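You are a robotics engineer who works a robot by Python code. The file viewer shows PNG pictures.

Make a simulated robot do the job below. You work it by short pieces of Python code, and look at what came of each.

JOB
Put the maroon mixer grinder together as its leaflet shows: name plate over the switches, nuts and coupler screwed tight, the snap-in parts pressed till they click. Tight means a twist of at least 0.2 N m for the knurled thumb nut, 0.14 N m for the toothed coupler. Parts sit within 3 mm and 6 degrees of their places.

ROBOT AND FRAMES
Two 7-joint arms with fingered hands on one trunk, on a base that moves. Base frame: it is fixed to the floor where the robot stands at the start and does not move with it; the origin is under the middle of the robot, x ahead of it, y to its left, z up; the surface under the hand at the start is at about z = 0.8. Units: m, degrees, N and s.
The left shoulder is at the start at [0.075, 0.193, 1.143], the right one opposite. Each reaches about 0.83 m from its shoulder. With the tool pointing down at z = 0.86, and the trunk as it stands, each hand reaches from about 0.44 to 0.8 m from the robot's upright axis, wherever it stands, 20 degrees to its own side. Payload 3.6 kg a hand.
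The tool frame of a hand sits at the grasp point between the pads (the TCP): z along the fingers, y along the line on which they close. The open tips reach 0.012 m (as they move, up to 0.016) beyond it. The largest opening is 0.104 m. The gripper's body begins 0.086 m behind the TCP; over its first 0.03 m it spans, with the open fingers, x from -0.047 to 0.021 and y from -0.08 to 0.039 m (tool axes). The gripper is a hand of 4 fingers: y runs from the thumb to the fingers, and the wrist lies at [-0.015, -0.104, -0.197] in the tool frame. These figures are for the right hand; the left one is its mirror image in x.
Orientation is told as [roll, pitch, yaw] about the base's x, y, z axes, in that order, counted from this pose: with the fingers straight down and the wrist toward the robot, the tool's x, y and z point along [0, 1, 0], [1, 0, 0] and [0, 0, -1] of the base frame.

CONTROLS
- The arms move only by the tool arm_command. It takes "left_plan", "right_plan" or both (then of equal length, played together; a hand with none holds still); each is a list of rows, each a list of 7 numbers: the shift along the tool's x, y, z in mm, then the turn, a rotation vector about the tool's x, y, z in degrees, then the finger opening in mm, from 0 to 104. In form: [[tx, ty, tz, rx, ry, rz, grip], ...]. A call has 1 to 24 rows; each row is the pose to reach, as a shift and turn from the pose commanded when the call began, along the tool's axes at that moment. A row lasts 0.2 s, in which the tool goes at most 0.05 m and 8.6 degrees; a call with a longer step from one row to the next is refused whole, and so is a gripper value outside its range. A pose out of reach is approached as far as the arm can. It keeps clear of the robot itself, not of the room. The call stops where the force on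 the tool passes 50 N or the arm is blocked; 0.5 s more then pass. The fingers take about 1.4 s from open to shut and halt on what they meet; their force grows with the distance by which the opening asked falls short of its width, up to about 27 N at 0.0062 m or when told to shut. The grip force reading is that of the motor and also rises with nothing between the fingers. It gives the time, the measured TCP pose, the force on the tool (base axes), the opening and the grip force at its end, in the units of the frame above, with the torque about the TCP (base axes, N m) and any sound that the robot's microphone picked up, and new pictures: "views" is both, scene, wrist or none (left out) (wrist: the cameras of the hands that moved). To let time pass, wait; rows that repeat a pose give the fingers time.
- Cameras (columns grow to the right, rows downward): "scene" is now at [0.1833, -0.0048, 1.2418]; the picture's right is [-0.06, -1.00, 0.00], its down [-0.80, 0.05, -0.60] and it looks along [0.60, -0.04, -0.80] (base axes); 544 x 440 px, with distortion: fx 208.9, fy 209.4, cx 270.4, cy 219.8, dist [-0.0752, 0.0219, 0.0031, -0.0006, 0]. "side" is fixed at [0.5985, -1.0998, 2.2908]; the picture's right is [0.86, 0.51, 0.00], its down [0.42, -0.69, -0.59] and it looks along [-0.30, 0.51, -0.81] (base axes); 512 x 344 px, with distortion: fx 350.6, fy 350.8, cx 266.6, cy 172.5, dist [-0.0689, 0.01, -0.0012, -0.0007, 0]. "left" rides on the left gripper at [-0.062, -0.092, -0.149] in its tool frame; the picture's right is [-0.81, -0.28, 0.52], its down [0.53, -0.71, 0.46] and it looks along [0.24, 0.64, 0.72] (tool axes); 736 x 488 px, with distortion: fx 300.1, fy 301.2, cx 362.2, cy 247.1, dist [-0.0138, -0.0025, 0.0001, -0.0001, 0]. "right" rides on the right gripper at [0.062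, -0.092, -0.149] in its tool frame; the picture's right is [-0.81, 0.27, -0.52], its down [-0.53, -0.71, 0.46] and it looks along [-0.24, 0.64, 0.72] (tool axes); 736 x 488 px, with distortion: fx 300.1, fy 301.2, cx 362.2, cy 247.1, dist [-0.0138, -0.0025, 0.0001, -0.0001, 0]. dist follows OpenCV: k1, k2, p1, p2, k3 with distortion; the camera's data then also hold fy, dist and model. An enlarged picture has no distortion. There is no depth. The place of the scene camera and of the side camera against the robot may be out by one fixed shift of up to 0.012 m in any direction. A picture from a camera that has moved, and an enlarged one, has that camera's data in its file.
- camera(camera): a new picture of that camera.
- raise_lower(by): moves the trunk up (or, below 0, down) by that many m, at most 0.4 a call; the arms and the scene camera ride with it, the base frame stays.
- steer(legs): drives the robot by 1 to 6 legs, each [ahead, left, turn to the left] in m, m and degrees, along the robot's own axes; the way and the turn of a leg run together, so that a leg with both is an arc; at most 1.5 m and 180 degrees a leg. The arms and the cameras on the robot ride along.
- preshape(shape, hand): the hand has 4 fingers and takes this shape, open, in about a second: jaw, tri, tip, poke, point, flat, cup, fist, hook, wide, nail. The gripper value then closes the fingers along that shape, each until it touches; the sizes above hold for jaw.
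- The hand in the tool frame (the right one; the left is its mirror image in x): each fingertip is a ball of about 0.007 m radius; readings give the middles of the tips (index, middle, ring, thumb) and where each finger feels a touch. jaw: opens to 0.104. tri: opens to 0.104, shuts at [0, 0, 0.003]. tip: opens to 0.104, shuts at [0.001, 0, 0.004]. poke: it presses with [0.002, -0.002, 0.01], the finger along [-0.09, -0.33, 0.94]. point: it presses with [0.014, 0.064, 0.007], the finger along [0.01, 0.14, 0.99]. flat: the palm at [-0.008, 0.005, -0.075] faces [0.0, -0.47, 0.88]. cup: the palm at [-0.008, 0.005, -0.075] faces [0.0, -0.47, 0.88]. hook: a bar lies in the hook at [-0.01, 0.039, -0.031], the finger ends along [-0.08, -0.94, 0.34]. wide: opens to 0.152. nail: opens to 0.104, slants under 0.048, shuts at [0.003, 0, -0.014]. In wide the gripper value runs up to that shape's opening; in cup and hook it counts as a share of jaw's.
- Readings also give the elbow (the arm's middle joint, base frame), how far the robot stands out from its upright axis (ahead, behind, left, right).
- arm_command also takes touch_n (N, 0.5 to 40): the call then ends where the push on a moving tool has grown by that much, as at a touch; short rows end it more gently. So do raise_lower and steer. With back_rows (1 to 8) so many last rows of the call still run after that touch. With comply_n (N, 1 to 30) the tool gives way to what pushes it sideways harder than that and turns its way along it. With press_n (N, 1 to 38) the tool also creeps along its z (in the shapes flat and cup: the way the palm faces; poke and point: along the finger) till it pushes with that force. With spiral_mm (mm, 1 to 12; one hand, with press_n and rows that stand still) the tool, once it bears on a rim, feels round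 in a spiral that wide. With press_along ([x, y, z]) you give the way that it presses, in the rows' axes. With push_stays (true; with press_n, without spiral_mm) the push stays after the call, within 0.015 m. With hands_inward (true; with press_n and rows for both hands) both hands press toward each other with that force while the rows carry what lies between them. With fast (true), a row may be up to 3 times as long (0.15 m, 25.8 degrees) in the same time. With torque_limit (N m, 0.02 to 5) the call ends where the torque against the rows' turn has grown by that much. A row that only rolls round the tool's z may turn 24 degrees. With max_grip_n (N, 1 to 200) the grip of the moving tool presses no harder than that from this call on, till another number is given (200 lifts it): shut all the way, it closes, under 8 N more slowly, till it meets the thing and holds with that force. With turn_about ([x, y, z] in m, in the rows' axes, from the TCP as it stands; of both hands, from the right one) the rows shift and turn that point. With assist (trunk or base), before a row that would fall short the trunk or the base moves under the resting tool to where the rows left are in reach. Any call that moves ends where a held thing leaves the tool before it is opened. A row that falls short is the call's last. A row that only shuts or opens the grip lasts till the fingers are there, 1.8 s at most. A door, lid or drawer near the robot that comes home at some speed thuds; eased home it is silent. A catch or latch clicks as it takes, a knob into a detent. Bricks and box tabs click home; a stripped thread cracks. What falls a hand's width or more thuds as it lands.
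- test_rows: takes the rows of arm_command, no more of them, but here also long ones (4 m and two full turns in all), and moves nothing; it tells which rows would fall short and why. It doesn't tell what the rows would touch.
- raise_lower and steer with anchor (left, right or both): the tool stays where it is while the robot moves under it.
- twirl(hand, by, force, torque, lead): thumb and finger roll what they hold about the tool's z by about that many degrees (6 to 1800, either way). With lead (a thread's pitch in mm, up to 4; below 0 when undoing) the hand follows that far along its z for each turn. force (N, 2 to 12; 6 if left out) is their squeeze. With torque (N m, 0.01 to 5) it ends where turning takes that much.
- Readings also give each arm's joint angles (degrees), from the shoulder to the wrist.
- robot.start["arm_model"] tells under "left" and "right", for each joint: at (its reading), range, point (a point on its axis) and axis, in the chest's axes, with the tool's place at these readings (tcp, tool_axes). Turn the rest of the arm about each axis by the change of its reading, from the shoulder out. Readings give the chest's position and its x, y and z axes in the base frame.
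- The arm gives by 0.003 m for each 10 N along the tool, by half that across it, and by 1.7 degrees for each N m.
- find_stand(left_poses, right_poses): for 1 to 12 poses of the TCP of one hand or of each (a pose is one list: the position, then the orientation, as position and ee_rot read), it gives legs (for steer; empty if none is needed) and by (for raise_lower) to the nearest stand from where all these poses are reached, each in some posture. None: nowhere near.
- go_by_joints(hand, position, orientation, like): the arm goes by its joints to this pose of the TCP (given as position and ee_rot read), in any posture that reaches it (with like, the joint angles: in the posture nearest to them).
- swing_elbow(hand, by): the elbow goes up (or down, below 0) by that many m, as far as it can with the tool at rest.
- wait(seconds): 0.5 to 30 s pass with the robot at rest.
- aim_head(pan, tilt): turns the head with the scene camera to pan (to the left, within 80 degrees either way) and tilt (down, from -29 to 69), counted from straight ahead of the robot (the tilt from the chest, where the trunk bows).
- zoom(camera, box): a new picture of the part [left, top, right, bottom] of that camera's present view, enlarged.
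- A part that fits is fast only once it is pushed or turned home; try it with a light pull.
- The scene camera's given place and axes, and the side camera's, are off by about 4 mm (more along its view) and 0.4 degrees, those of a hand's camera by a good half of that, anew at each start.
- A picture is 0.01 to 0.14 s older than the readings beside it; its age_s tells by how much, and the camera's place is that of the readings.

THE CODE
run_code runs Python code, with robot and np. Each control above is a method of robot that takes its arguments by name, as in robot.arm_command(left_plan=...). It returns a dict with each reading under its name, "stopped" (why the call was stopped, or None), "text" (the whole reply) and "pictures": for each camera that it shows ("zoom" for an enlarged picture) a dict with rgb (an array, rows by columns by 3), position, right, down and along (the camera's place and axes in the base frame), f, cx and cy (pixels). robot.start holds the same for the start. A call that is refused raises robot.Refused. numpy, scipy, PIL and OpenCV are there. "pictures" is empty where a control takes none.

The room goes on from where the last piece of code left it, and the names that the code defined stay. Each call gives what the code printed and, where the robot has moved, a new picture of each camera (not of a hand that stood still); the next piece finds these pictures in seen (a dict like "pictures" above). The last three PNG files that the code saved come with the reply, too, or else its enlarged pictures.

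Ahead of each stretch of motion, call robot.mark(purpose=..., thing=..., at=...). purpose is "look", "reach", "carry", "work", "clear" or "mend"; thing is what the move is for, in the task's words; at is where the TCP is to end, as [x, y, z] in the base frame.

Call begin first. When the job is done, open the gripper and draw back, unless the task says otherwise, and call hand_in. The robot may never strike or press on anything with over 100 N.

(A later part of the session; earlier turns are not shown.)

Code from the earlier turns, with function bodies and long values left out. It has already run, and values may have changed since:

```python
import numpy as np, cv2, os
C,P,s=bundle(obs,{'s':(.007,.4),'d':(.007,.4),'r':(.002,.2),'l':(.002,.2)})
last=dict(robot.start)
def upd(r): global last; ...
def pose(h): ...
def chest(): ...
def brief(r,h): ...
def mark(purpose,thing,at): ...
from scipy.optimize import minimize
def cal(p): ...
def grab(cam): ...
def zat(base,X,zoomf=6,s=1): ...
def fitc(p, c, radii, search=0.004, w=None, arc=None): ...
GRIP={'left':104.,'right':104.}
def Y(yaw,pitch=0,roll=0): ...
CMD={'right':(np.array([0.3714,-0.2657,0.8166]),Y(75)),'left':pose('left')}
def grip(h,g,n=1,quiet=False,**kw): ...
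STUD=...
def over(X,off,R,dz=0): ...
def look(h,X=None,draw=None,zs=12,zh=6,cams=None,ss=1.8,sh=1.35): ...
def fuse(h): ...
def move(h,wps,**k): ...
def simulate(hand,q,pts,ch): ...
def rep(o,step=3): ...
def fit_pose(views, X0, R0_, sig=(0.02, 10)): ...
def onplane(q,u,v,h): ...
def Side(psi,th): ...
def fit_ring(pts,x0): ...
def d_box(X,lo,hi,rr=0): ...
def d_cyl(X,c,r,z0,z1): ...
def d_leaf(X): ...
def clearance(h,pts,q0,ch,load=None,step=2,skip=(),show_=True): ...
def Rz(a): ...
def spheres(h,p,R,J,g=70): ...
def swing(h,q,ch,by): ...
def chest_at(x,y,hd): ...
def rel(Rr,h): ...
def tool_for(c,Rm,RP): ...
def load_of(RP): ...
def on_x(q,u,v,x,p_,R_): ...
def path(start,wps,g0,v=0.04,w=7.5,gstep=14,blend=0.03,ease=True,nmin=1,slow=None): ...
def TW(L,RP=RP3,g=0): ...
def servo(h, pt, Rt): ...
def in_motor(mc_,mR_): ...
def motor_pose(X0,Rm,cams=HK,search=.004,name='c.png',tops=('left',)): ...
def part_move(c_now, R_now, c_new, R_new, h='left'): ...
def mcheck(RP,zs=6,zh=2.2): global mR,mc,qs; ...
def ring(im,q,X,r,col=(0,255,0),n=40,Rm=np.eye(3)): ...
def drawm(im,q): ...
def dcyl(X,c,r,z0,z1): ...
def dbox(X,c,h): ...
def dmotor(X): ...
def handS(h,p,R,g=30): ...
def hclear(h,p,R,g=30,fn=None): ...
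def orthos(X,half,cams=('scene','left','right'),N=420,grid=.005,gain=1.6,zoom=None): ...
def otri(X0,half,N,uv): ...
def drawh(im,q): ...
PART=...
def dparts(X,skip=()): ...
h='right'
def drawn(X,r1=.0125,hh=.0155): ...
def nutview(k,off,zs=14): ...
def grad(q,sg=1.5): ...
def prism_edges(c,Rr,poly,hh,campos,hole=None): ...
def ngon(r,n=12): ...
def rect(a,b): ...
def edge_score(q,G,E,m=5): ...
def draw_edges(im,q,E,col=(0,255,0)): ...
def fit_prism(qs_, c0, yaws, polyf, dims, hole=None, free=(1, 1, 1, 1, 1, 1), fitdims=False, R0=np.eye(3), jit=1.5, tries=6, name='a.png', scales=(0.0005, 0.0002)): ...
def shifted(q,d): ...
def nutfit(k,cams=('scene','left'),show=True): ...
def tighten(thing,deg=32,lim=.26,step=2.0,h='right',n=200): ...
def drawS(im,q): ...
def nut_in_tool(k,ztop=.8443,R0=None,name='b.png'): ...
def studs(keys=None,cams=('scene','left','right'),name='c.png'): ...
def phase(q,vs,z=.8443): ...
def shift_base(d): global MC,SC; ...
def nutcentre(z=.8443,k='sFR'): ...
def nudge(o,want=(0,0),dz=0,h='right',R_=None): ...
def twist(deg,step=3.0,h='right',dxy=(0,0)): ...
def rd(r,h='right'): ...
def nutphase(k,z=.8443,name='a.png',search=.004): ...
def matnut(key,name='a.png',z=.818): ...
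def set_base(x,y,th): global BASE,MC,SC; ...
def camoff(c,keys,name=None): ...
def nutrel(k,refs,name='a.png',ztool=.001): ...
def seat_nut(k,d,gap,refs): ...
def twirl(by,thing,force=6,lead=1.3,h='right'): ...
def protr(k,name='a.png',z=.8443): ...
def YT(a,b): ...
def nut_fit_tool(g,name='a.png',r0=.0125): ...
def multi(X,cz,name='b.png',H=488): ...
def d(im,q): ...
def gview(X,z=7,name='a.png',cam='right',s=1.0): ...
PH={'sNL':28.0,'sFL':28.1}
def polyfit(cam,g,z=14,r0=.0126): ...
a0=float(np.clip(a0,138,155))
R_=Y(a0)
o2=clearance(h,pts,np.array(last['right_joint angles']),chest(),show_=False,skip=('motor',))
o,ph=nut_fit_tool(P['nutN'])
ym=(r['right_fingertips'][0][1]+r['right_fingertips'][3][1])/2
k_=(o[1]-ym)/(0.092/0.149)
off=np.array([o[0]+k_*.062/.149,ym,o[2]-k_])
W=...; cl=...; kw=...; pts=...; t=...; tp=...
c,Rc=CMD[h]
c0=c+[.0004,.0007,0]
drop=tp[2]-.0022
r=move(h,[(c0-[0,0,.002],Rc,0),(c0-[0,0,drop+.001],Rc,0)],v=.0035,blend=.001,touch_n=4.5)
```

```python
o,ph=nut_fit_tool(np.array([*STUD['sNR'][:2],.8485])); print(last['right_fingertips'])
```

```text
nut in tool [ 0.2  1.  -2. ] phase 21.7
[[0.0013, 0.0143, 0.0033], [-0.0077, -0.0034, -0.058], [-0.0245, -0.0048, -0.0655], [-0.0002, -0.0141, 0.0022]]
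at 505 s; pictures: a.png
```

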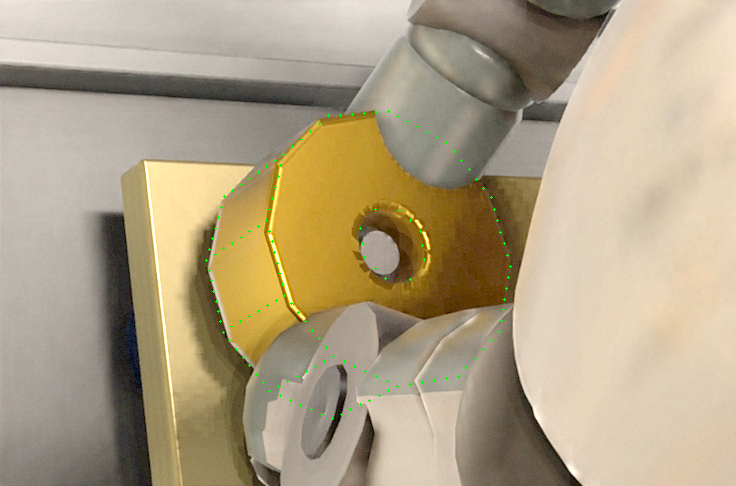

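```python
c,Rc=CMD[h]; p,R=pose(h); d_=R@np.array([-.0006,.0003,0]); d_[2]=.0004
mark('work','knurled thumb nut',c+d_)
r=move(h,[(c+d_,Rc,29)],v=.004,gstep=40,max_grip_n=200); print(r['right_fingertips'])
r=twirl(1150,'knurled thumb nut',force=7,lead=1.25)
o,ph=protr('sNR',name='b.png')
if not r['stopped'] and abs(o[0]-.001)<.0025:
    r=twirl(480,'knurled thumb nut',force=12,lead=0)
    o,ph=protr('sNR',name='c.png')
```

```text
t=506.5 stop=None pos=[0.3938, -0.1135, 0.8466] rot=[-2.1, 0.1, 149.8] F=[-0.1, -0.2, 0.3] T=[-0.01, -0.01, 0.02] w=0.0261 g=0.2
   q=[65.2, 14.4, -61.8, 73.7, 83.3, -95.5, -100.0] elbow=[0.2792, -0.3629, 1.0603]
   > right joints allow a turn about the tool's z of: [180.0, -100.0]
   meas-cmd [-0.2 -1.   0.5]
[[0.0006, 0.0209, 0.0039], [-0.0077, -0.0048, -0.0507], [-0.0249, -0.0068, -0.0572], [0.0003, -0.0225, 0.0026]]
t=562.0 stop=None pos=[0.3942, -0.1138, 0.8415] rot=[-2.1, 0.1, 149.8] F=[-0.2, -0.3, -0.1] T=[-0.03, -0.01, -0.02] w=0.0233 g=0.0
   q=[65.0, 14.2, -61.9, 72.9, 83.0, -95.1, -100.6] elbow=[0.2786, -0.3588, 1.0618]
   > fingers rolled: 1155.0
   > strokes: 27
[[0.0069, 0.0185, 0.0046], [-0.0088, -0.0038, -0.0495], [-0.0249, -0.007, -0.0595], [-0.0067, -0.0195, 0.0031]]
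stud stands out 1.39 in tool [-0.4  3.1 -2.8] phase 25.8 r 12.87
t=580.9 stop=it turns too hard, or the strokes slip, at about 0.17 N m pos=[0.3941, -0.1141, 0.8415] rot=[-1.7, 0.1, 150.0] F=[0.2, 0.0, 0.0] T=[0.02, -0.03, 0.01] w=0.0281 g=0.1
   q=[65.1, 14.1, -62.0, 72.8, 83.1, -95.3, -100.8] elbow=[0.2819, -0.3568, 1.0625]
   > fingers rolled: 308.0
   > strokes: 8
   > stopped: it turns too hard, or the strokes slip, at about 0.17 N m
[[0.0004, 0.0223, 0.0042], [-0.008, -0.0051, -0.0512], [-0.0245, -0.0061, -0.0577], [-0.0007, -0.0198, 0.0032]]
stud stands out 2.52 in tool [ 1.9  1.8 -2.9] phase 12.2 r 12.55
at 581 s; pictures: scene, right, side, b.png, c.png
```

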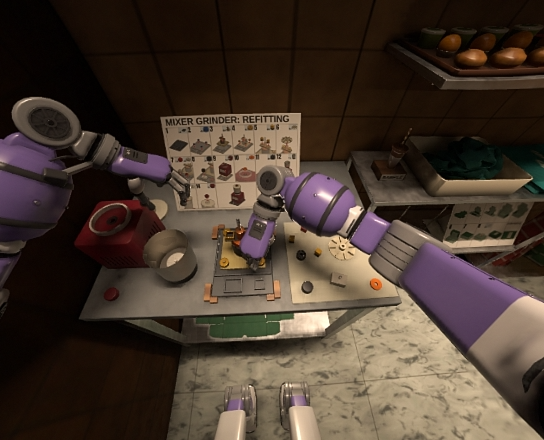

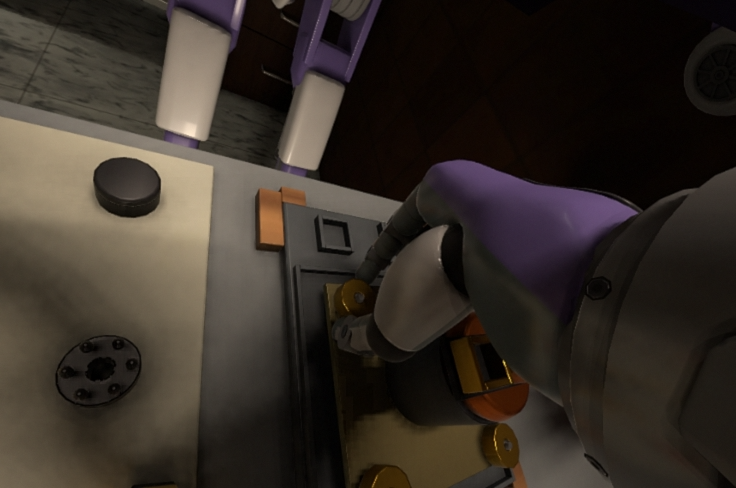

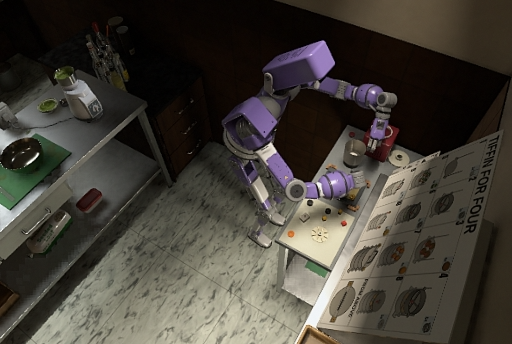

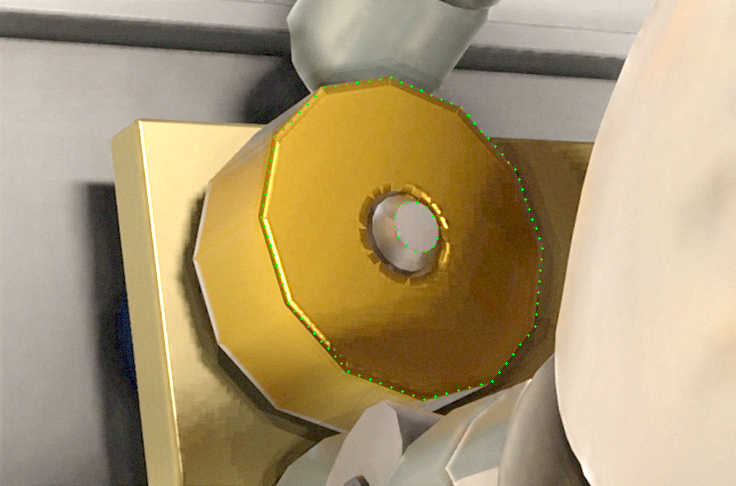

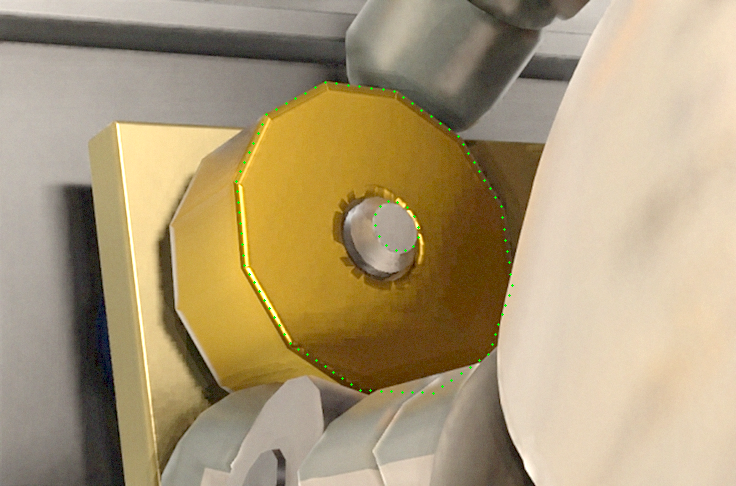

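```python
PH['sNR']=12.2
p,R=pose(h); c,Rc=CMD[h]; Xn=p+R@o; print(Xn)
mark('work','knurled thumb nut',c)
r=move(h,[(c+[-.002,-.002,.02],Rc,40)],v=.012,quiet=True)
r=upd(robot.preshape(shape='tri',hand='right')); GRIP[h]=104; brief(r,h)
R_=YT(152,-2.5); t=Xn-R_@np.array([.0007,.001,0]); t[2]=c[2]+.0005
r=move(h,[(t+[0,0,.016],R_,42),(t,R_,36)],v=.008,gstep=16,blend=.003,hold=1); print(r['right_fingertips'])
o,ph=protr('sNR')
```

```text
[ 0.3915 -0.115   0.8443]
t=583.1 stop=None pos=[0.3913, -0.1163, 0.8608] rot=[-1.8, 0.1, 150.0] F=[-0.6, 0.0, -0.1] T=[-0.03, 0.01, 0.01] w=0.1002 g=0.1
   q=[65.7, 15.3, -61.0, 76.6, 84.1, -97.0, -97.9] elbow=[0.2823, -0.3666, 1.0651]
t=585.4 stop=None pos=[0.3929, -0.1136, 0.8422] rot=[-2.7, 0.1, 152.1] F=[0.4, 0.3, 0.7] T=[-0.01, 0.0, -0.02] w=0.0342 g=0.0
   q=[65.1, 13.9, -62.0, 72.7, 83.0, -96.0, -102.8] elbow=[0.2804, -0.3588, 1.0624]
   > right joints allow a turn about the tool's z of: [170.0, -100.0]
   meas-cmd [0.1 1.2 0.2]
[[0.009, 0.0238, 0.004], [-0.009, 0.0249, 0.0027], [-0.0255, -0.0058, -0.055], [0.0004, -0.024, 0.0025]]
stud stands out 2.08 in tool [ 1.2  2.2 -2.2] phase 12.0 r 13.0
at 585 s; pictures: scene, right, side, a.png
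```

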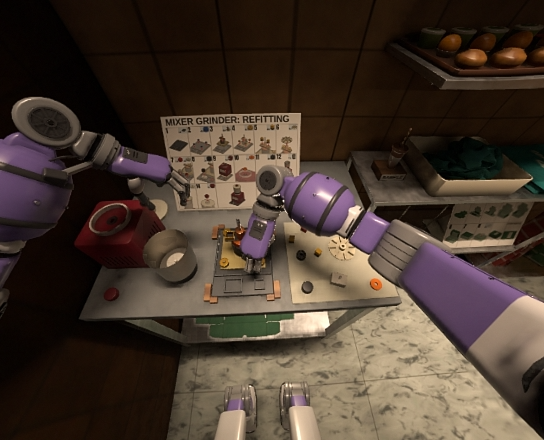

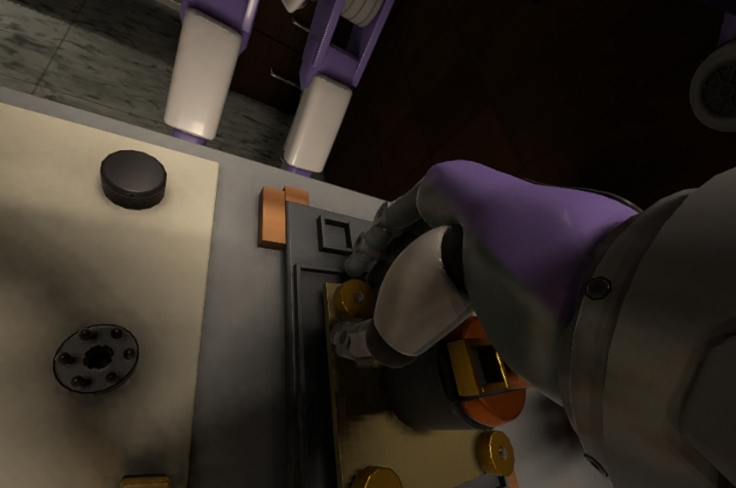

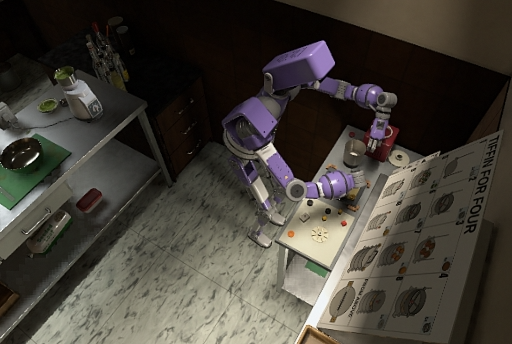

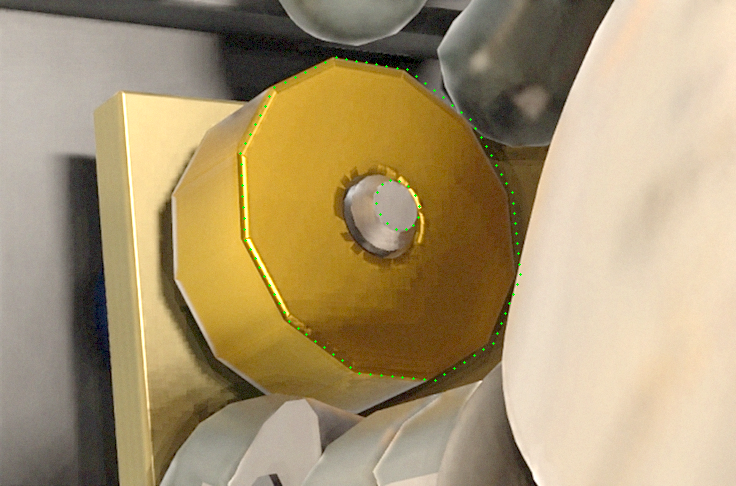

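```python
mark('work','knurled thumb nut',pose(h)[0])
r=grip(h,0,n=2,quiet=True,max_grip_n=200); rd(r); print(r['right_fingertips'][1])
p,R=pose(h)
if abs((R.T@r['right_wrist_force'])[0])<6:
    r=twist(20,step=5); print(r['right_fingertips'][1])
o,ph=protr('sNR')
```

```text
t 587.0 stop None pos [ 0.3924 -0.1137  0.842 ] yaw 152.1 Ftool [-2.5  0.3 -0.8] Tz 0.0 w 0.0138 g 19.0
   tips [0.0088, 0.0136, 0.0039] [-0.0017, -0.0167, 0.002] touch [[0.0079, 0.0101, 0.0038], [-0.0071, 0.0096, 0.0037], None, [0.0001, -0.0126, 0.0027]] 
[-0.0096, 0.0128, 0.0039]
t 588.3 stop None pos [ 0.3931 -0.1118  0.8423] yaw 132.1 Ftool [-3.7 -0.2  0.9] Tz 0.15 w 0.0118 g 26.9
   tips [0.0088, 0.0136, 0.0039] [-0.0056, -0.0157, 0.0026] touch [[0.0067, 0.0104, 0.0039], [-0.0061, 0.0071, 0.0059], None, [-0.0018, -0.0118, 0.0023]] 
[-0.0099, 0.0098, 0.0027]
stud stands out 2.3 in tool [ 1.4 -0.6 -2.1] phase 11.3 r 12.72
at 588 s; pictures: scene, right, side, a.png
```

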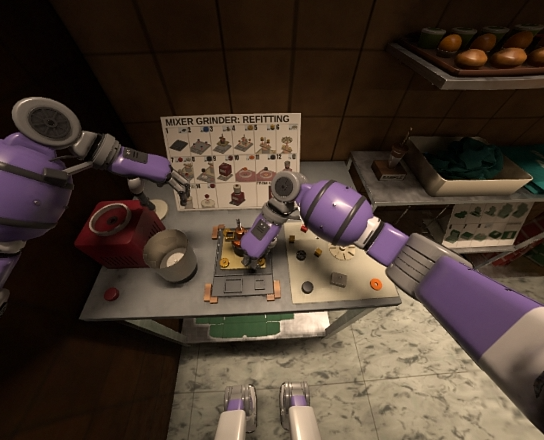

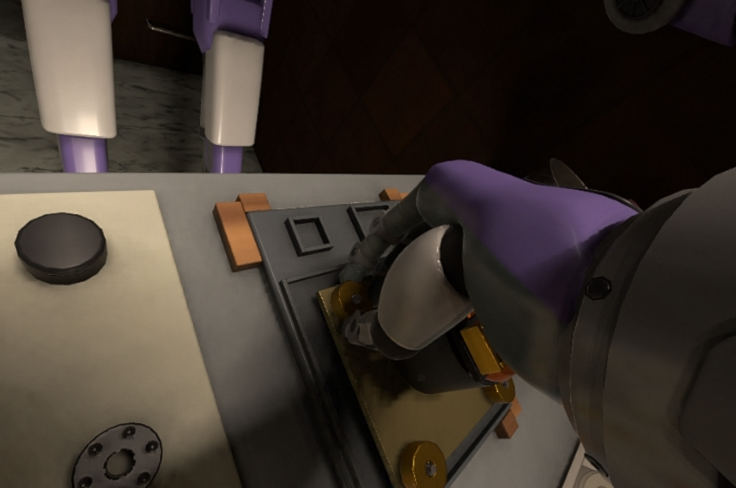

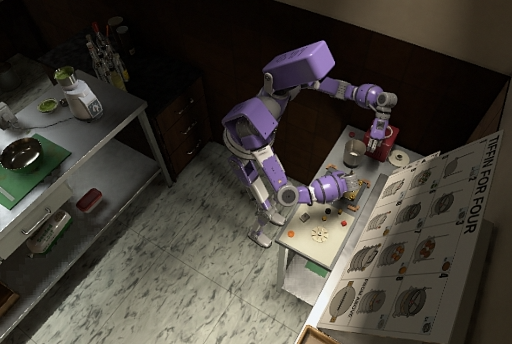

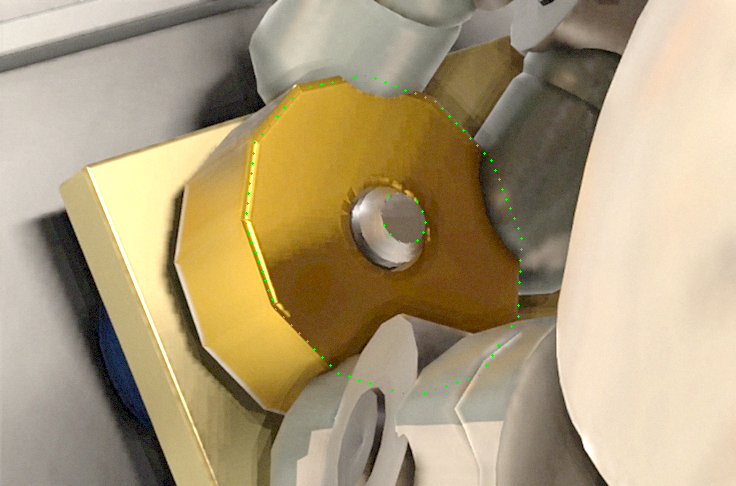

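```python
qs=look(h,STUD['sNR']+[0,0,-.004],None,zs=16,zh=10,cams=('scene','left','side'),ss=1.7,sh=1.3)
print(last['text'][last['text'].find('right_position'):])
```

```text
right_position: [0.3931, -0.1118, 0.8423]
right_ee_rot: [-2.8, -1.0, 132.1]
right_wrist_force: [2.9, 2.4, -0.7]
right_ft_torque: [0.06, 0.04, 0.15]
right_width: 0.0118
right_grip_force: 26.9
right_shape: tri
right_fingertips: [[0.0088, 0.0136, 0.0039], [-0.0099, 0.0098, 0.0027], [-0.0253, -0.0039, -0.0662], [-0.0056, -0.0157, 0.0026]]
right_touch: [[0.0067, 0.0104, 0.0039], [-0.0061, 0.0071, 0.0059], -, [-0.0018, -0.0118, 0.0023]]
right_joint angles: [60.4, 19.5, -58.3, 81.0, 82.3, -85.9, -86.0]
right_elbow: [0.262, -0.3875, 1.0503]
right joints allow a turn about the tool's z of: [150.0, -120.0]
trunk travel left (down, up): [-0.486, 0.05]
robot x, y, heading: [0.0049, -0.1145, -0.1]
stands out: [0.527, 0.26, 0.476, 0.35]
chest position: [0.0259, -0.1155, 1.2669]
chest axes: [[0.9515, -0.0001, -0.3076], [0.0, 1.0, -0.0002], [0.3076, 0.0002, 0.9515]]
head pan, tilt: [-3.4, 53.0]
at 588 s; pictures: a.png, b.png, c.png
```

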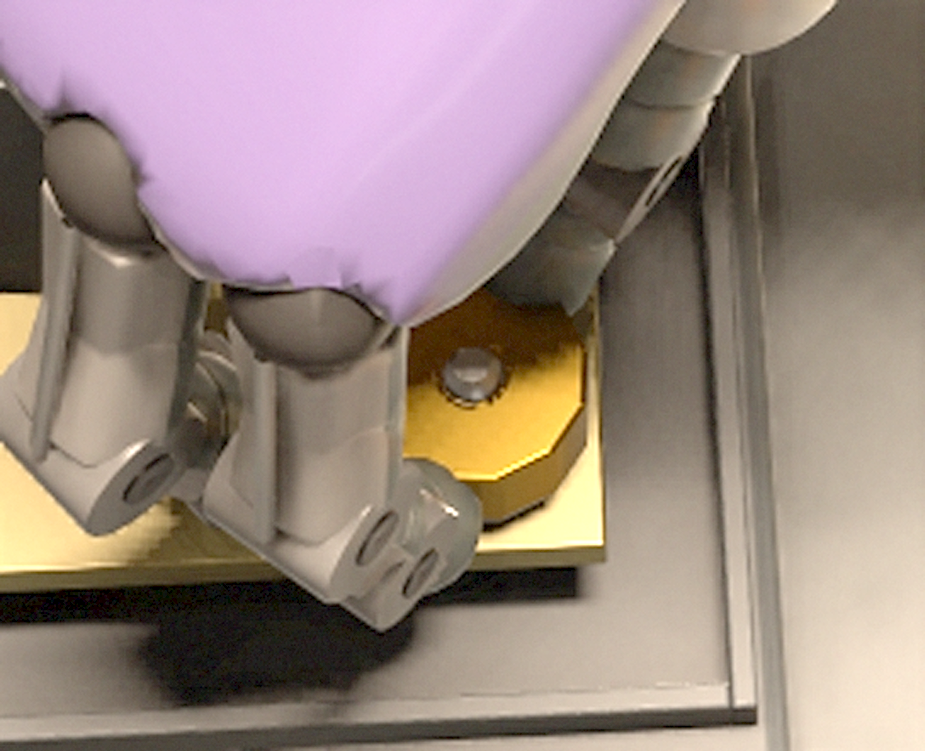

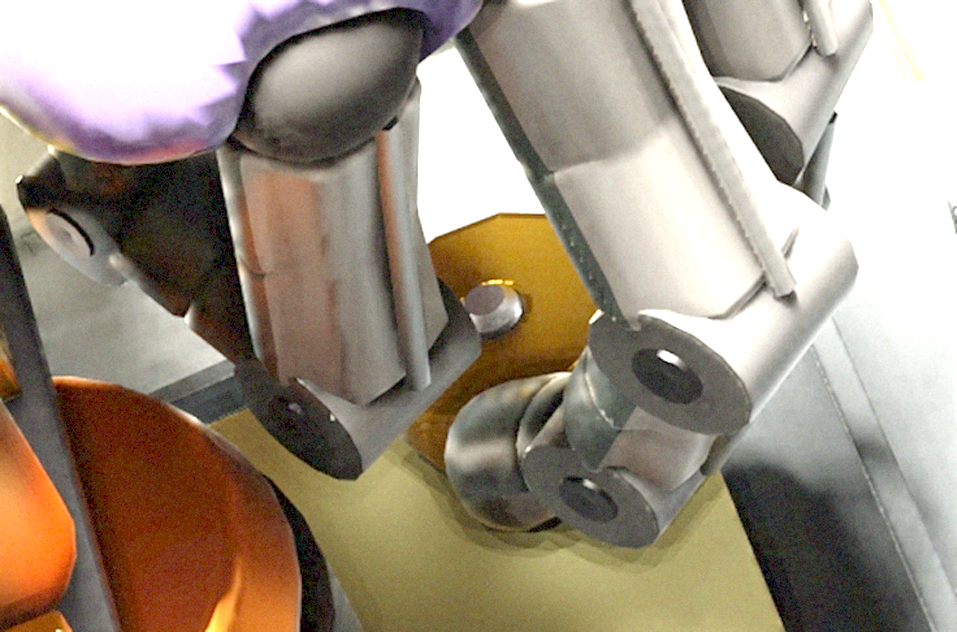

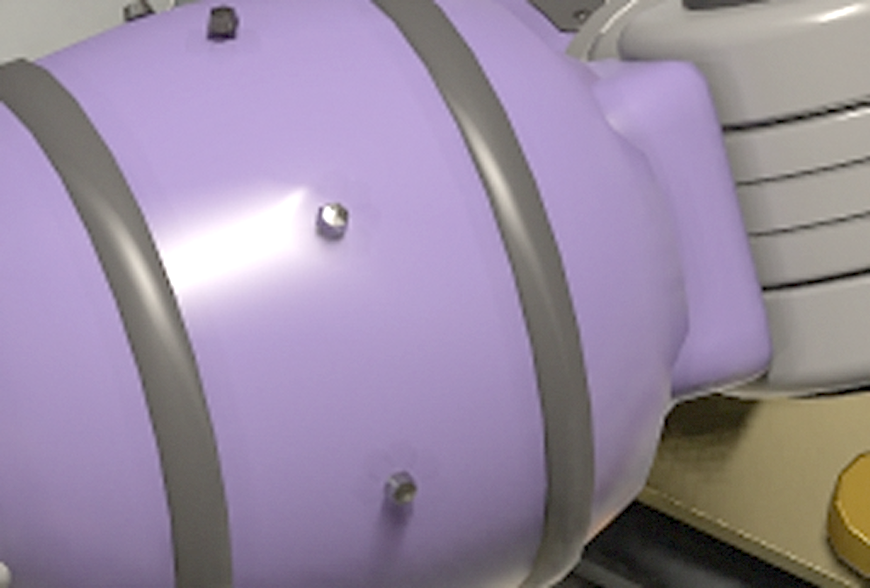

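```python
for i in range(4):
    r=upd(robot.wait(seconds=.5)); rd(r); print('   mean',np.round(pose(h)[1].T@r['right_mean force'],2),r['right_ft_torque'],r['right_fingertips'][1])
```

```text
t 588.8 stop None pos [ 0.3935 -0.1113  0.8425] yaw 132.2 Ftool [-6.1  0.  -0. ] Tz 0.14 w 0.0116 g 26.9
   tips [0.0081, 0.0146, 0.0036] [-0.004, -0.0158, 0.0017] touch [[0.0059, 0.0121, 0.0038], [-0.0062, 0.007, 0.0062], None, [-0.0005, -0.0117, 0.0015]] 
   mean [-5.45 -0.78  0.07] [0.05, -0.03, 0.14] [-0.0093, 0.0099, 0.0028]
t 589.3 stop None pos [ 0.3958 -0.1099  0.8416] yaw 131.9 Ftool [-10.8  -1.2  -0.1] Tz 0.09 w 0.0124 g 27.3
   tips [0.0063, 0.0154, 0.0039] [-0.0026, -0.0145, 0.0025] touch [[0.0053, 0.0109, 0.0045], [-0.0065, 0.0043, 0.0015], None, [-0.0005, -0.0111, 0.002]] 
   mean [-9.97 -0.42  0.79] [0.04, 0.04, 0.09] [-0.0107, 0.0073, 0.0002]
t 589.8 stop None pos [ 0.3974 -0.1086  0.8491] yaw 131.8 Ftool [-13.   -0.3  -8. ] Tz -0.06 w 0.0103 g 27.3
   tips [0.0116, 0.0103, 0.0037] [-0.0047, -0.0059, -0.0004] touch [[0.0132, 0.0099, 0.0072], None, None, [-0.0034, -0.006, 0.0066]] 
   mean [-12.84  -0.4   -1.59] [0.15, -0.07, -0.06] [-0.0095, 0.0029, -0.0009]
t 590.4 stop None pos [ 0.3926 -0.1096  0.8509] yaw 132.2 Ftool [ -2.7   2.4 -15. ] Tz 0.06 w 0.0061 g 26.9
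   tips [0.0065, 0.0084, 0.004] [-0.0082, -0.0079, 0.0002] touch [[0.0071, 0.0076, 0.0085], None, None, [-0.0068, -0.009, 0.0072]] 
   mean [ -6.1    3.2  -14.24] [0.03, 0.31, 0.06] [-0.0085, 0.0015, -0.0011]
at 590 s; pictures: scene, right, side
```

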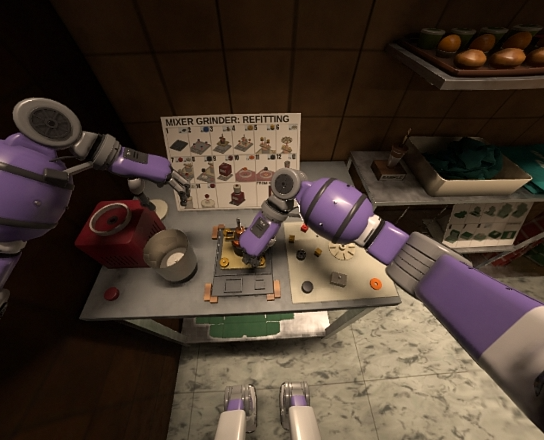

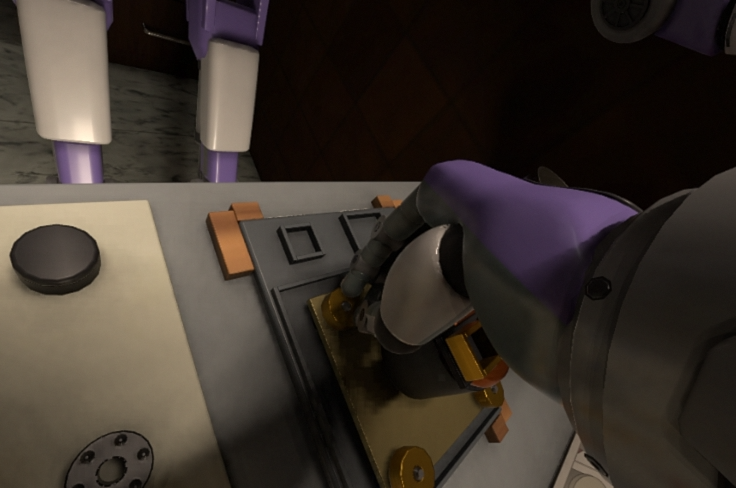

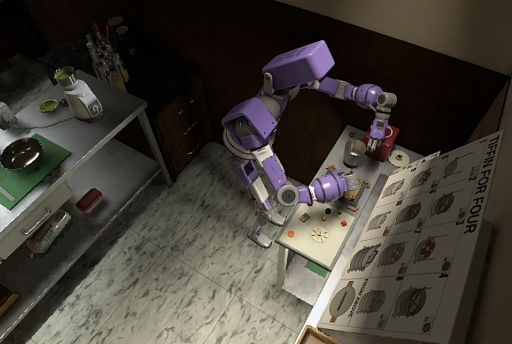

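```python
c,Rc=CMD[h]; print(c)
mark('mend','knurled thumb nut',c+[-.003,-.003,.02])
r=move(h,[(c+[0,0,.012],Rc,20),(c+[-.003,-.003,.02],Rc,40)],v=.012,gstep=20,ease=False,blend=.002,hold=1); rd(r)
o_=studs(cams=('scene','left'),name='b.png')
o,ph=protr('sNR')
```

```text
[ 0.3928 -0.1144  0.8421]
t=591.6 stop=None pos=[0.3902, -0.1161, 0.8635] rot=[-2.7, -0.9, 132.1] F=[1.1, -0.5, -0.7] T=[-0.02, -0.02, 0.01] w=0.0374 g=0.1
   q=[61.1, 21.0, -57.4, 85.1, 83.3, -87.6, -82.9] elbow=[0.2634, -0.3976, 1.0547]
   > right joints allow a turn about the tool's z of: [170.0, -120.0]
   meas-cmd [0.4 1.3 1.4]
t 591.6 stop None pos [ 0.3902 -0.1161  0.8635] yaw 132.1 Ftool [-0.4 -1.1  0.7] Tz 0.01 w 0.0374 g 0.1
   tips [0.0073, 0.0278, 0.0036] [0.0006, -0.0277, 0.0025] touch None 
scene {'sFL': (-1.1, -3.2), 'sFR': (1.7, -3.5), 'sNL': (-0.3, -0.4), 'sNR': (-0.3, -0.6)}
left {'sFL': (0.1, 1.7), 'sFR': (0.6, 1.4), 'sNL': (0.1, 1.3), 'sNR': (-0.9, 4.2)}
stud stands out 2.18 in tool [-1.7 -0.1 19.3] phase 27.7 r 12.86
at 592 s; pictures: scene, right, side, b.png, a.png
```

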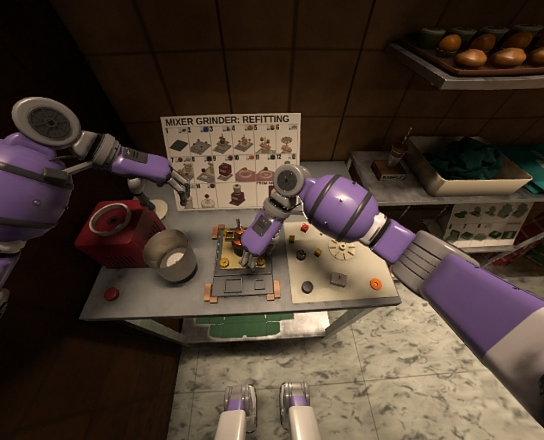

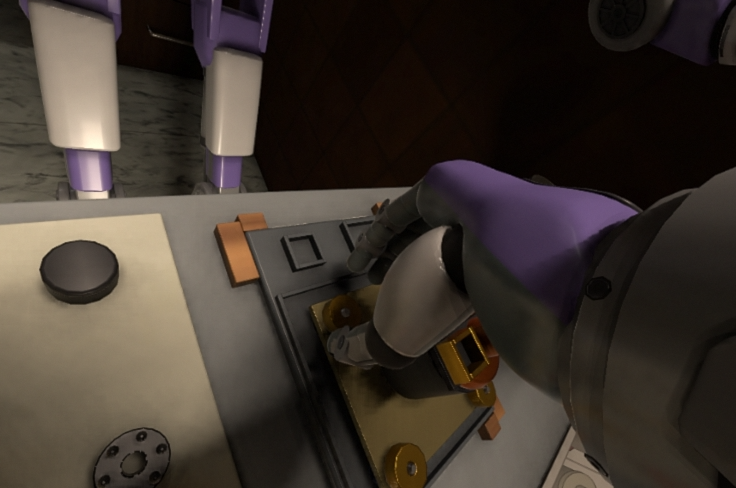

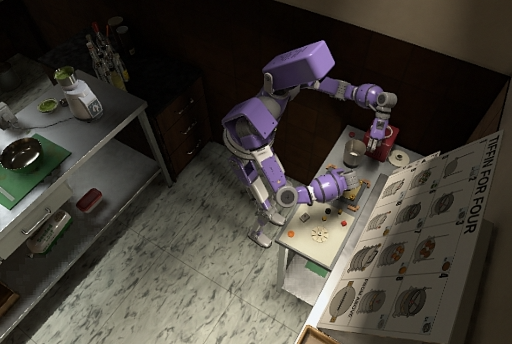

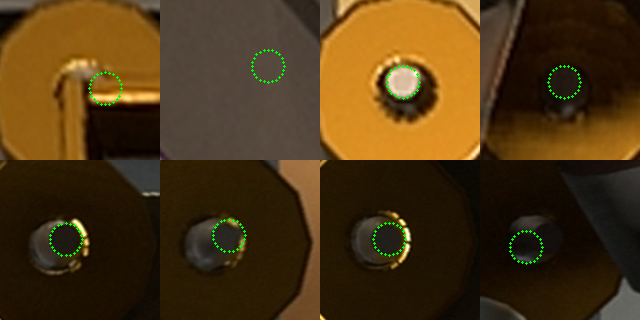

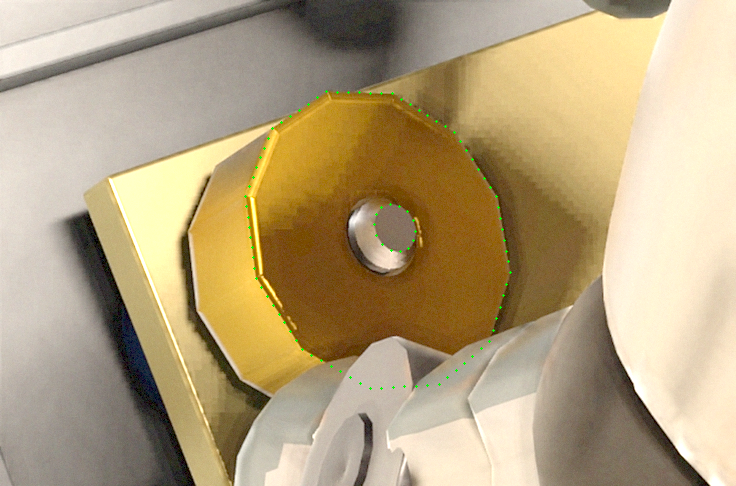

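```python
p,R=pose(h); c,Rc=CMD[h]; Xn=p+R@o; Xn=Xn*.6+np.array([*STUD['sNR'][:2],.8443])*.4+(c-p)*.4; print(Xn)
mark('work','knurled thumb nut',Xn)
r=upd(robot.preshape(shape='tip',hand='right')); GRIP[h]=104
R_=YT(161,-2.5); t=Xn-R_@np.array([.001,-.0005,0]); t[2]=.8424
print(hclear(h,t,R_,30),hclear(h,t,YT(136,-2.5),20))
r=move(h,[(t+[0,0,.016],R_,40),(t,R_,30)],v=.008,gstep=16,blend=.003,hold=1); print(r['right_fingertips'])
o,ph=protr('sNR')
```

```text
[ 0.392  -0.1152  0.8439]
(0.007847432584935454, 'thenar') (0.005380540613486326, 'ringt')
t=594.9 stop=None pos=[0.3929, -0.1157, 0.8426] rot=[-2.7, -0.1, 161.0] F=[-0.6, 0.0, -0.2] T=[0.0, 0.04, -0.01] w=0.0296 g=0.0
   q=[68.6, 12.6, -67.3, 69.3, 85.9, -97.7, -110.4] elbow=[0.2914, -0.3523, 1.0755]
   > right_touch: [[-0.0008, 0.013, 0.0025], -, -, [-0.0026, -0.013, 0.0011]]
   > right joints allow a turn about the tool's z of: [190.0, -90.0]
   meas-cmd [ 1.  -1.6  0.2]
[[0.001, 0.0182, 0.0026], [-0.0086, -0.0045, -0.0485], [-0.0249, -0.0071, -0.0556], [-0.0005, -0.0196, 0.0021]]
stud stands out 2.14 in tool [-1.8  0.9 -1.6] phase 27.9 r 12.67
at 595 s; pictures: scene, right, side, a.png
```

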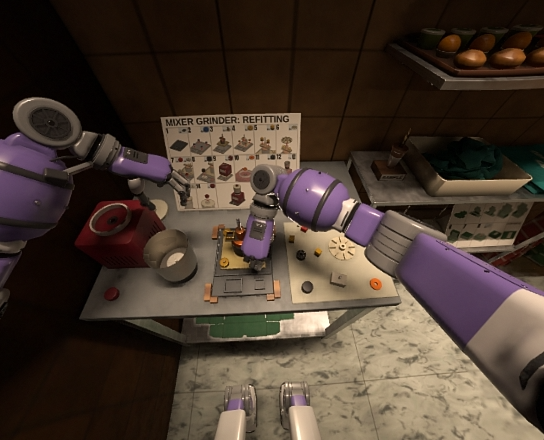

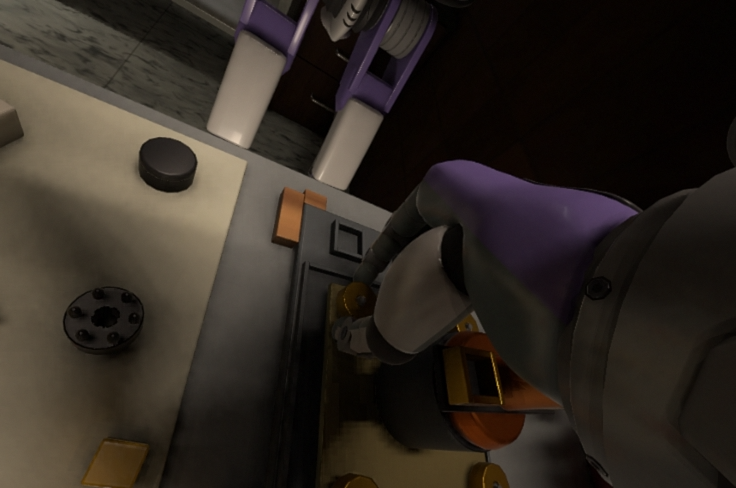

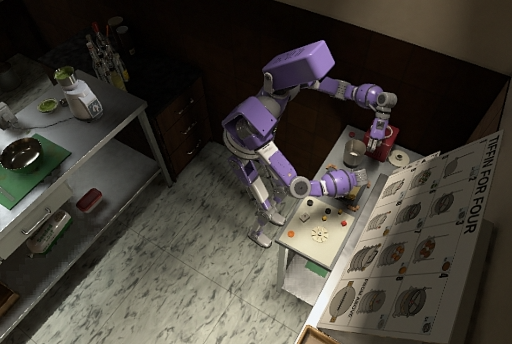

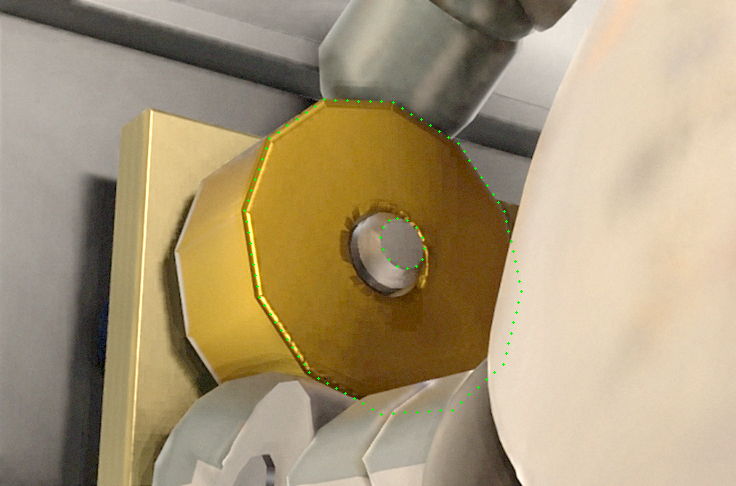

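```python
p,R=pose(h); c,Rc=CMD[h]; d_=R@np.array([-.0022,.0008,0]); d_[2]=0
r=move(h,[(c+d_,Rc,33)],v=.004,hold=1); print(r['right_fingertips'])
o,ph=protr('sNR')
```

```text
t=595.6 stop=None pos=[0.3926, -0.1124, 0.843] rot=[-2.7, -0.1, 160.9] F=[-0.4, 0.3, -0.2] T=[0.01, 0.04, -0.02] w=0.0333 g=0.0
   q=[68.6, 12.1, -67.3, 69.1, 85.8, -97.7, -110.2] elbow=[0.2931, -0.3458, 1.0752]
   > right joints allow a turn about the tool's z of: [190.0, -90.0]
   meas-cmd [ 0.6 -0.3  0.6]
[[-0.0002, 0.0239, 0.0039], [-0.009, -0.0038, -0.0476], [-0.0254, -0.0071, -0.0553], [0.0003, -0.0262, 0.003]]
stud stands out 1.95 in tool [ 1.9 -0.4 -1.4] phase 27.0 r 12.76
at 596 s; pictures: scene, right, side, a.png
```

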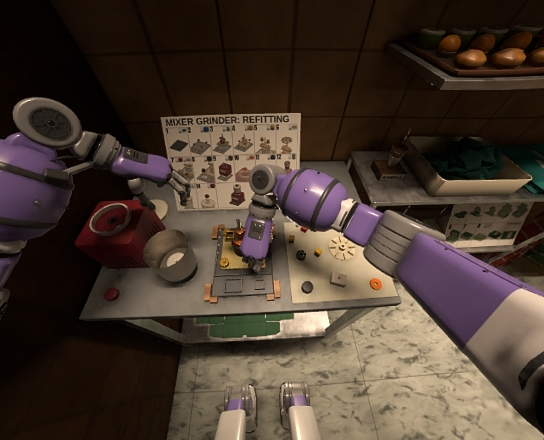

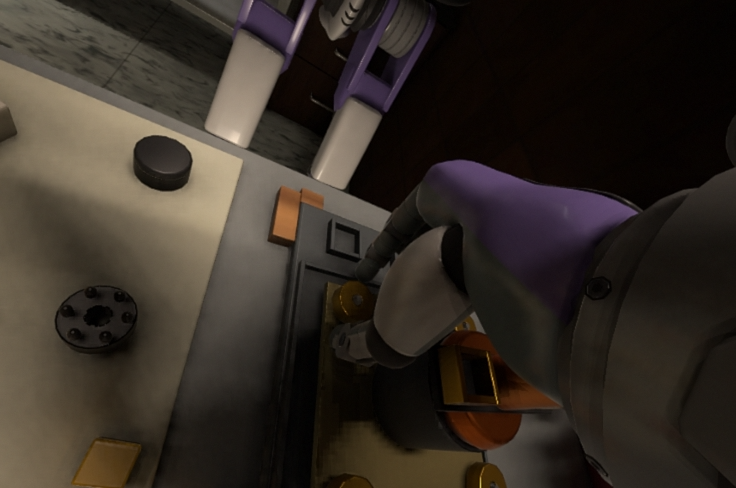

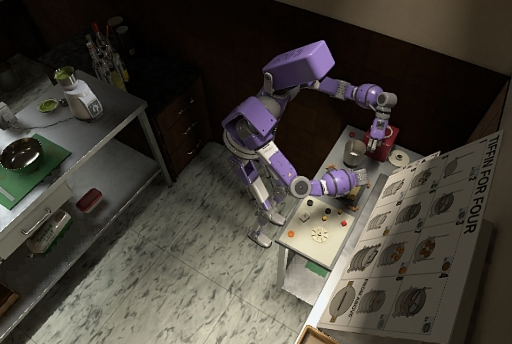

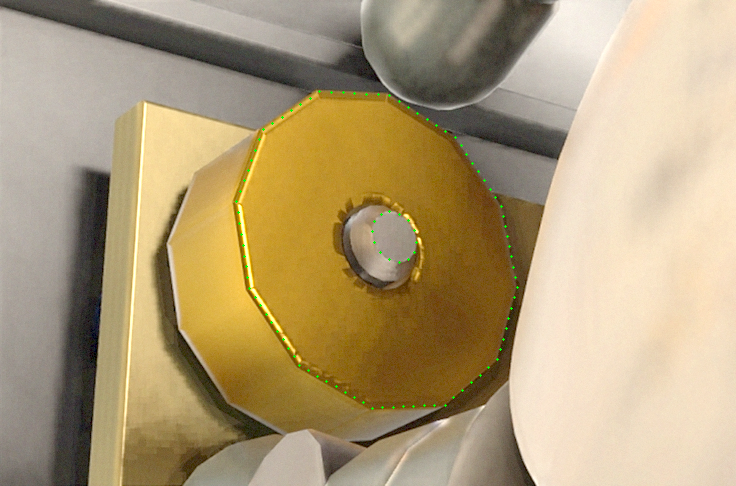

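```python
def wrench(k,x0=.6,x1=1.5,deg=25,n=22,y0=0,view=True):
    c,Rc=CMD[h]; mark('work','knurled thumb nut' if k in STUD else 'toothed coupler',c); m=int(np.ceil(deg/8.5))
    rows=[[x0,y0,0,0,0,0,GRIP[h]-4],[x0,y0,0,0,0,0,0]]+[[x0+(x1-x0)*(i+1)/m,y0,0,0,0,deg*(i+1)/m,0] for i in range(m)]
    r=upd(robot.arm_command(right_plan=rows,max_grip_n=n)); rd(r); res=r
    CMD[h]=(c+Rc@np.array([x1,y0,0])/1000,Rc@Rz(deg))
    r=grip(h,32,quiet=True); rd(r)
    return res
res=wrench('sNR')
o,ph=protr('sNR')
```

```text
t 597.3 stop None pos [ 0.3918 -0.1134  0.8412] yaw 136.1 Ftool [ 1.2 -1.3  0. ] Tz 0.09 w 0.0244 g 19.7
   tips [0.0009, 0.0156, 0.0032] [-0.0031, -0.0185, 0.0019] touch [[0.001, 0.01, 0.0026], None, None, [-0.0018, -0.0128, 0.0023]] 
t 598.6 stop None pos [ 0.3917 -0.1134  0.8413] yaw 136.0 Ftool [-0.2 -0.1 -0.4] Tz 0.0 w 0.0302 g 0.1
   tips [0.001, 0.0211, 0.0036] [-0.001, -0.0243, 0.0026] touch None 
stud stands out 2.36 in tool [ 1.3 -0.9 -3.1] phase 27.8 r 12.67
at 599 s; pictures: scene, right, side, a.png
```

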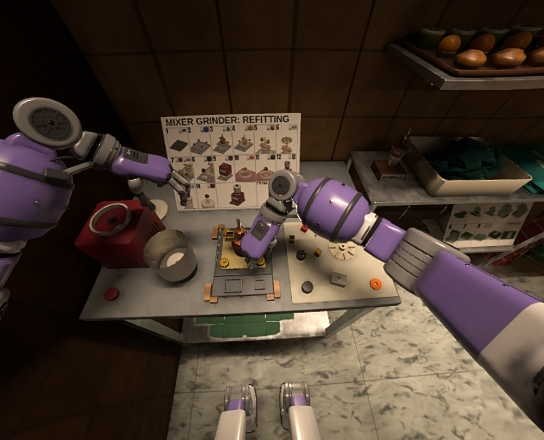

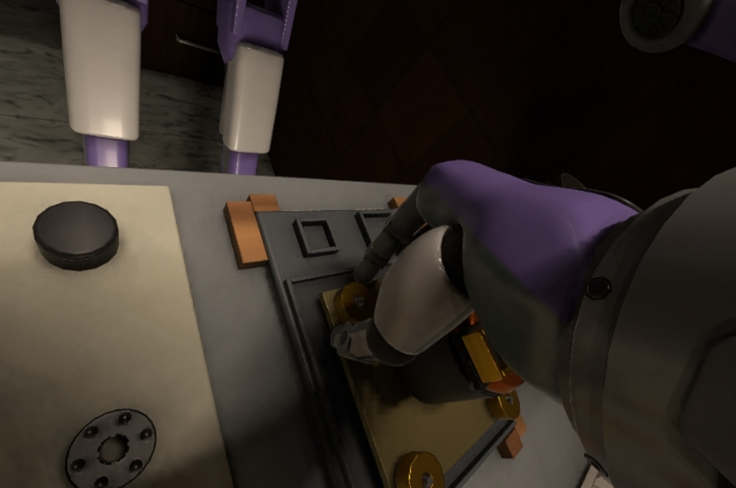

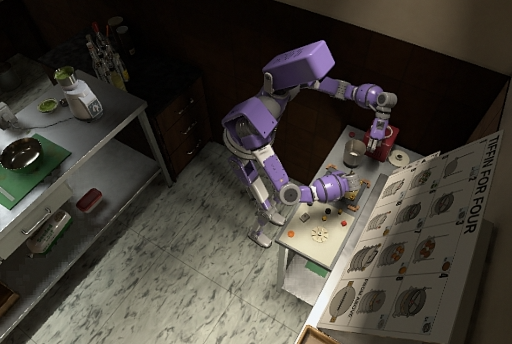

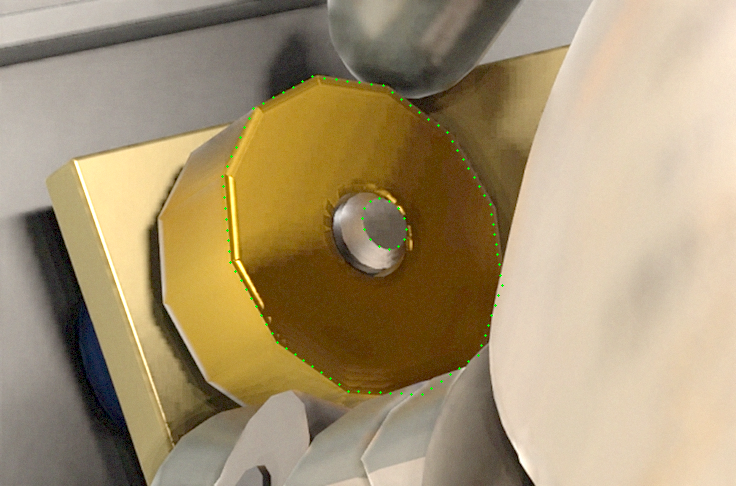

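```python
def back(deg,dx=0,dy=0,dz=0,g=32):
    c,Rc=CMD[h]; R_=Rc@Rz(-deg); d_=Rc@np.array([dx,dy,0])/1000; d_[2]=dz/1000
    return move(h,[(c+d_,R_,g)],v=.004,w=8.4,ease=False,hold=1,quiet=True)
mark('work','knurled thumb nut',CMD[h][0])
r=back(25,dx=-.3,dz=.5); print(r['right_fingertips'])
o,ph=protr('sNR',name='b.png')
def wrench(k,x0=0,x1=1.0,deg=25,n=200,y0=0,hold=4,step=8.5):
    c,Rc=CMD[h]; mark('work','knurled thumb nut' if k in STUD else 'toothed coupler',c); m=int(np.ceil(deg/step))
    rows=[[x0,y0,0,0,0,0,0]]*(1+hold)+[[x0+(x1-x0)*(i+1)/m,y0,0,0,0,deg*(i+1)/m,0] for i in range(m)]
    t0=last['time_s']; r=upd(robot.arm_command(right_plan=rows,max_grip_n=n)); print('took',round(r['time_s']-t0,1)); rd(r); res=r
    CMD[h]=(c+Rc@np.array([x1,y0,0])/1000,Rc@Rz(deg))
    r=grip(h,32,quiet=True); rd(r)
    return res
if abs(o[0]-.001)<.0011:
    res=wrench('sNR',x0=0,x1=.8+(o[0]-.001)*1000,hold=3)
    o,ph=protr('sNR')
```

```text
[[0.0003, 0.0234, 0.0045], [-0.008, -0.0041, -0.047], [-0.0247, -0.0072, -0.0564], [-0.001, -0.0243, 0.0026]]
stud stands out 1.97 in tool [ 1.5 -1.5 -0.8] phase 27.2 r 12.72
took 2.5
t 602.2 stop None pos [ 0.3913 -0.1091  0.8424] yaw 136.2 Ftool [-7.7  2.2  0.7] Tz 0.12 w 0.0148 g 27.2
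   tips [0.0011, 0.0125, 0.0034] [-0.0087, -0.016, 0.0011] touch [[0.0008, 0.0075, 0.003], None, None, [-0.006, -0.0132, 0.0012]] 
t 604.1 stop None pos [ 0.3903 -0.1114  0.8424] yaw 136.2 Ftool [ 0.2 -0.3 -0.7] Tz -0.03 w 0.0345 g 0.1
   tips [0.001, 0.0231, 0.0029] [0.0004, -0.0249, 0.0029] touch None 
stud stands out 2.18 in tool [-0.2 -3.8 -2. ] phase 26.6 r 12.89
at 604 s; pictures: scene, right, side, b.png, a.png
```

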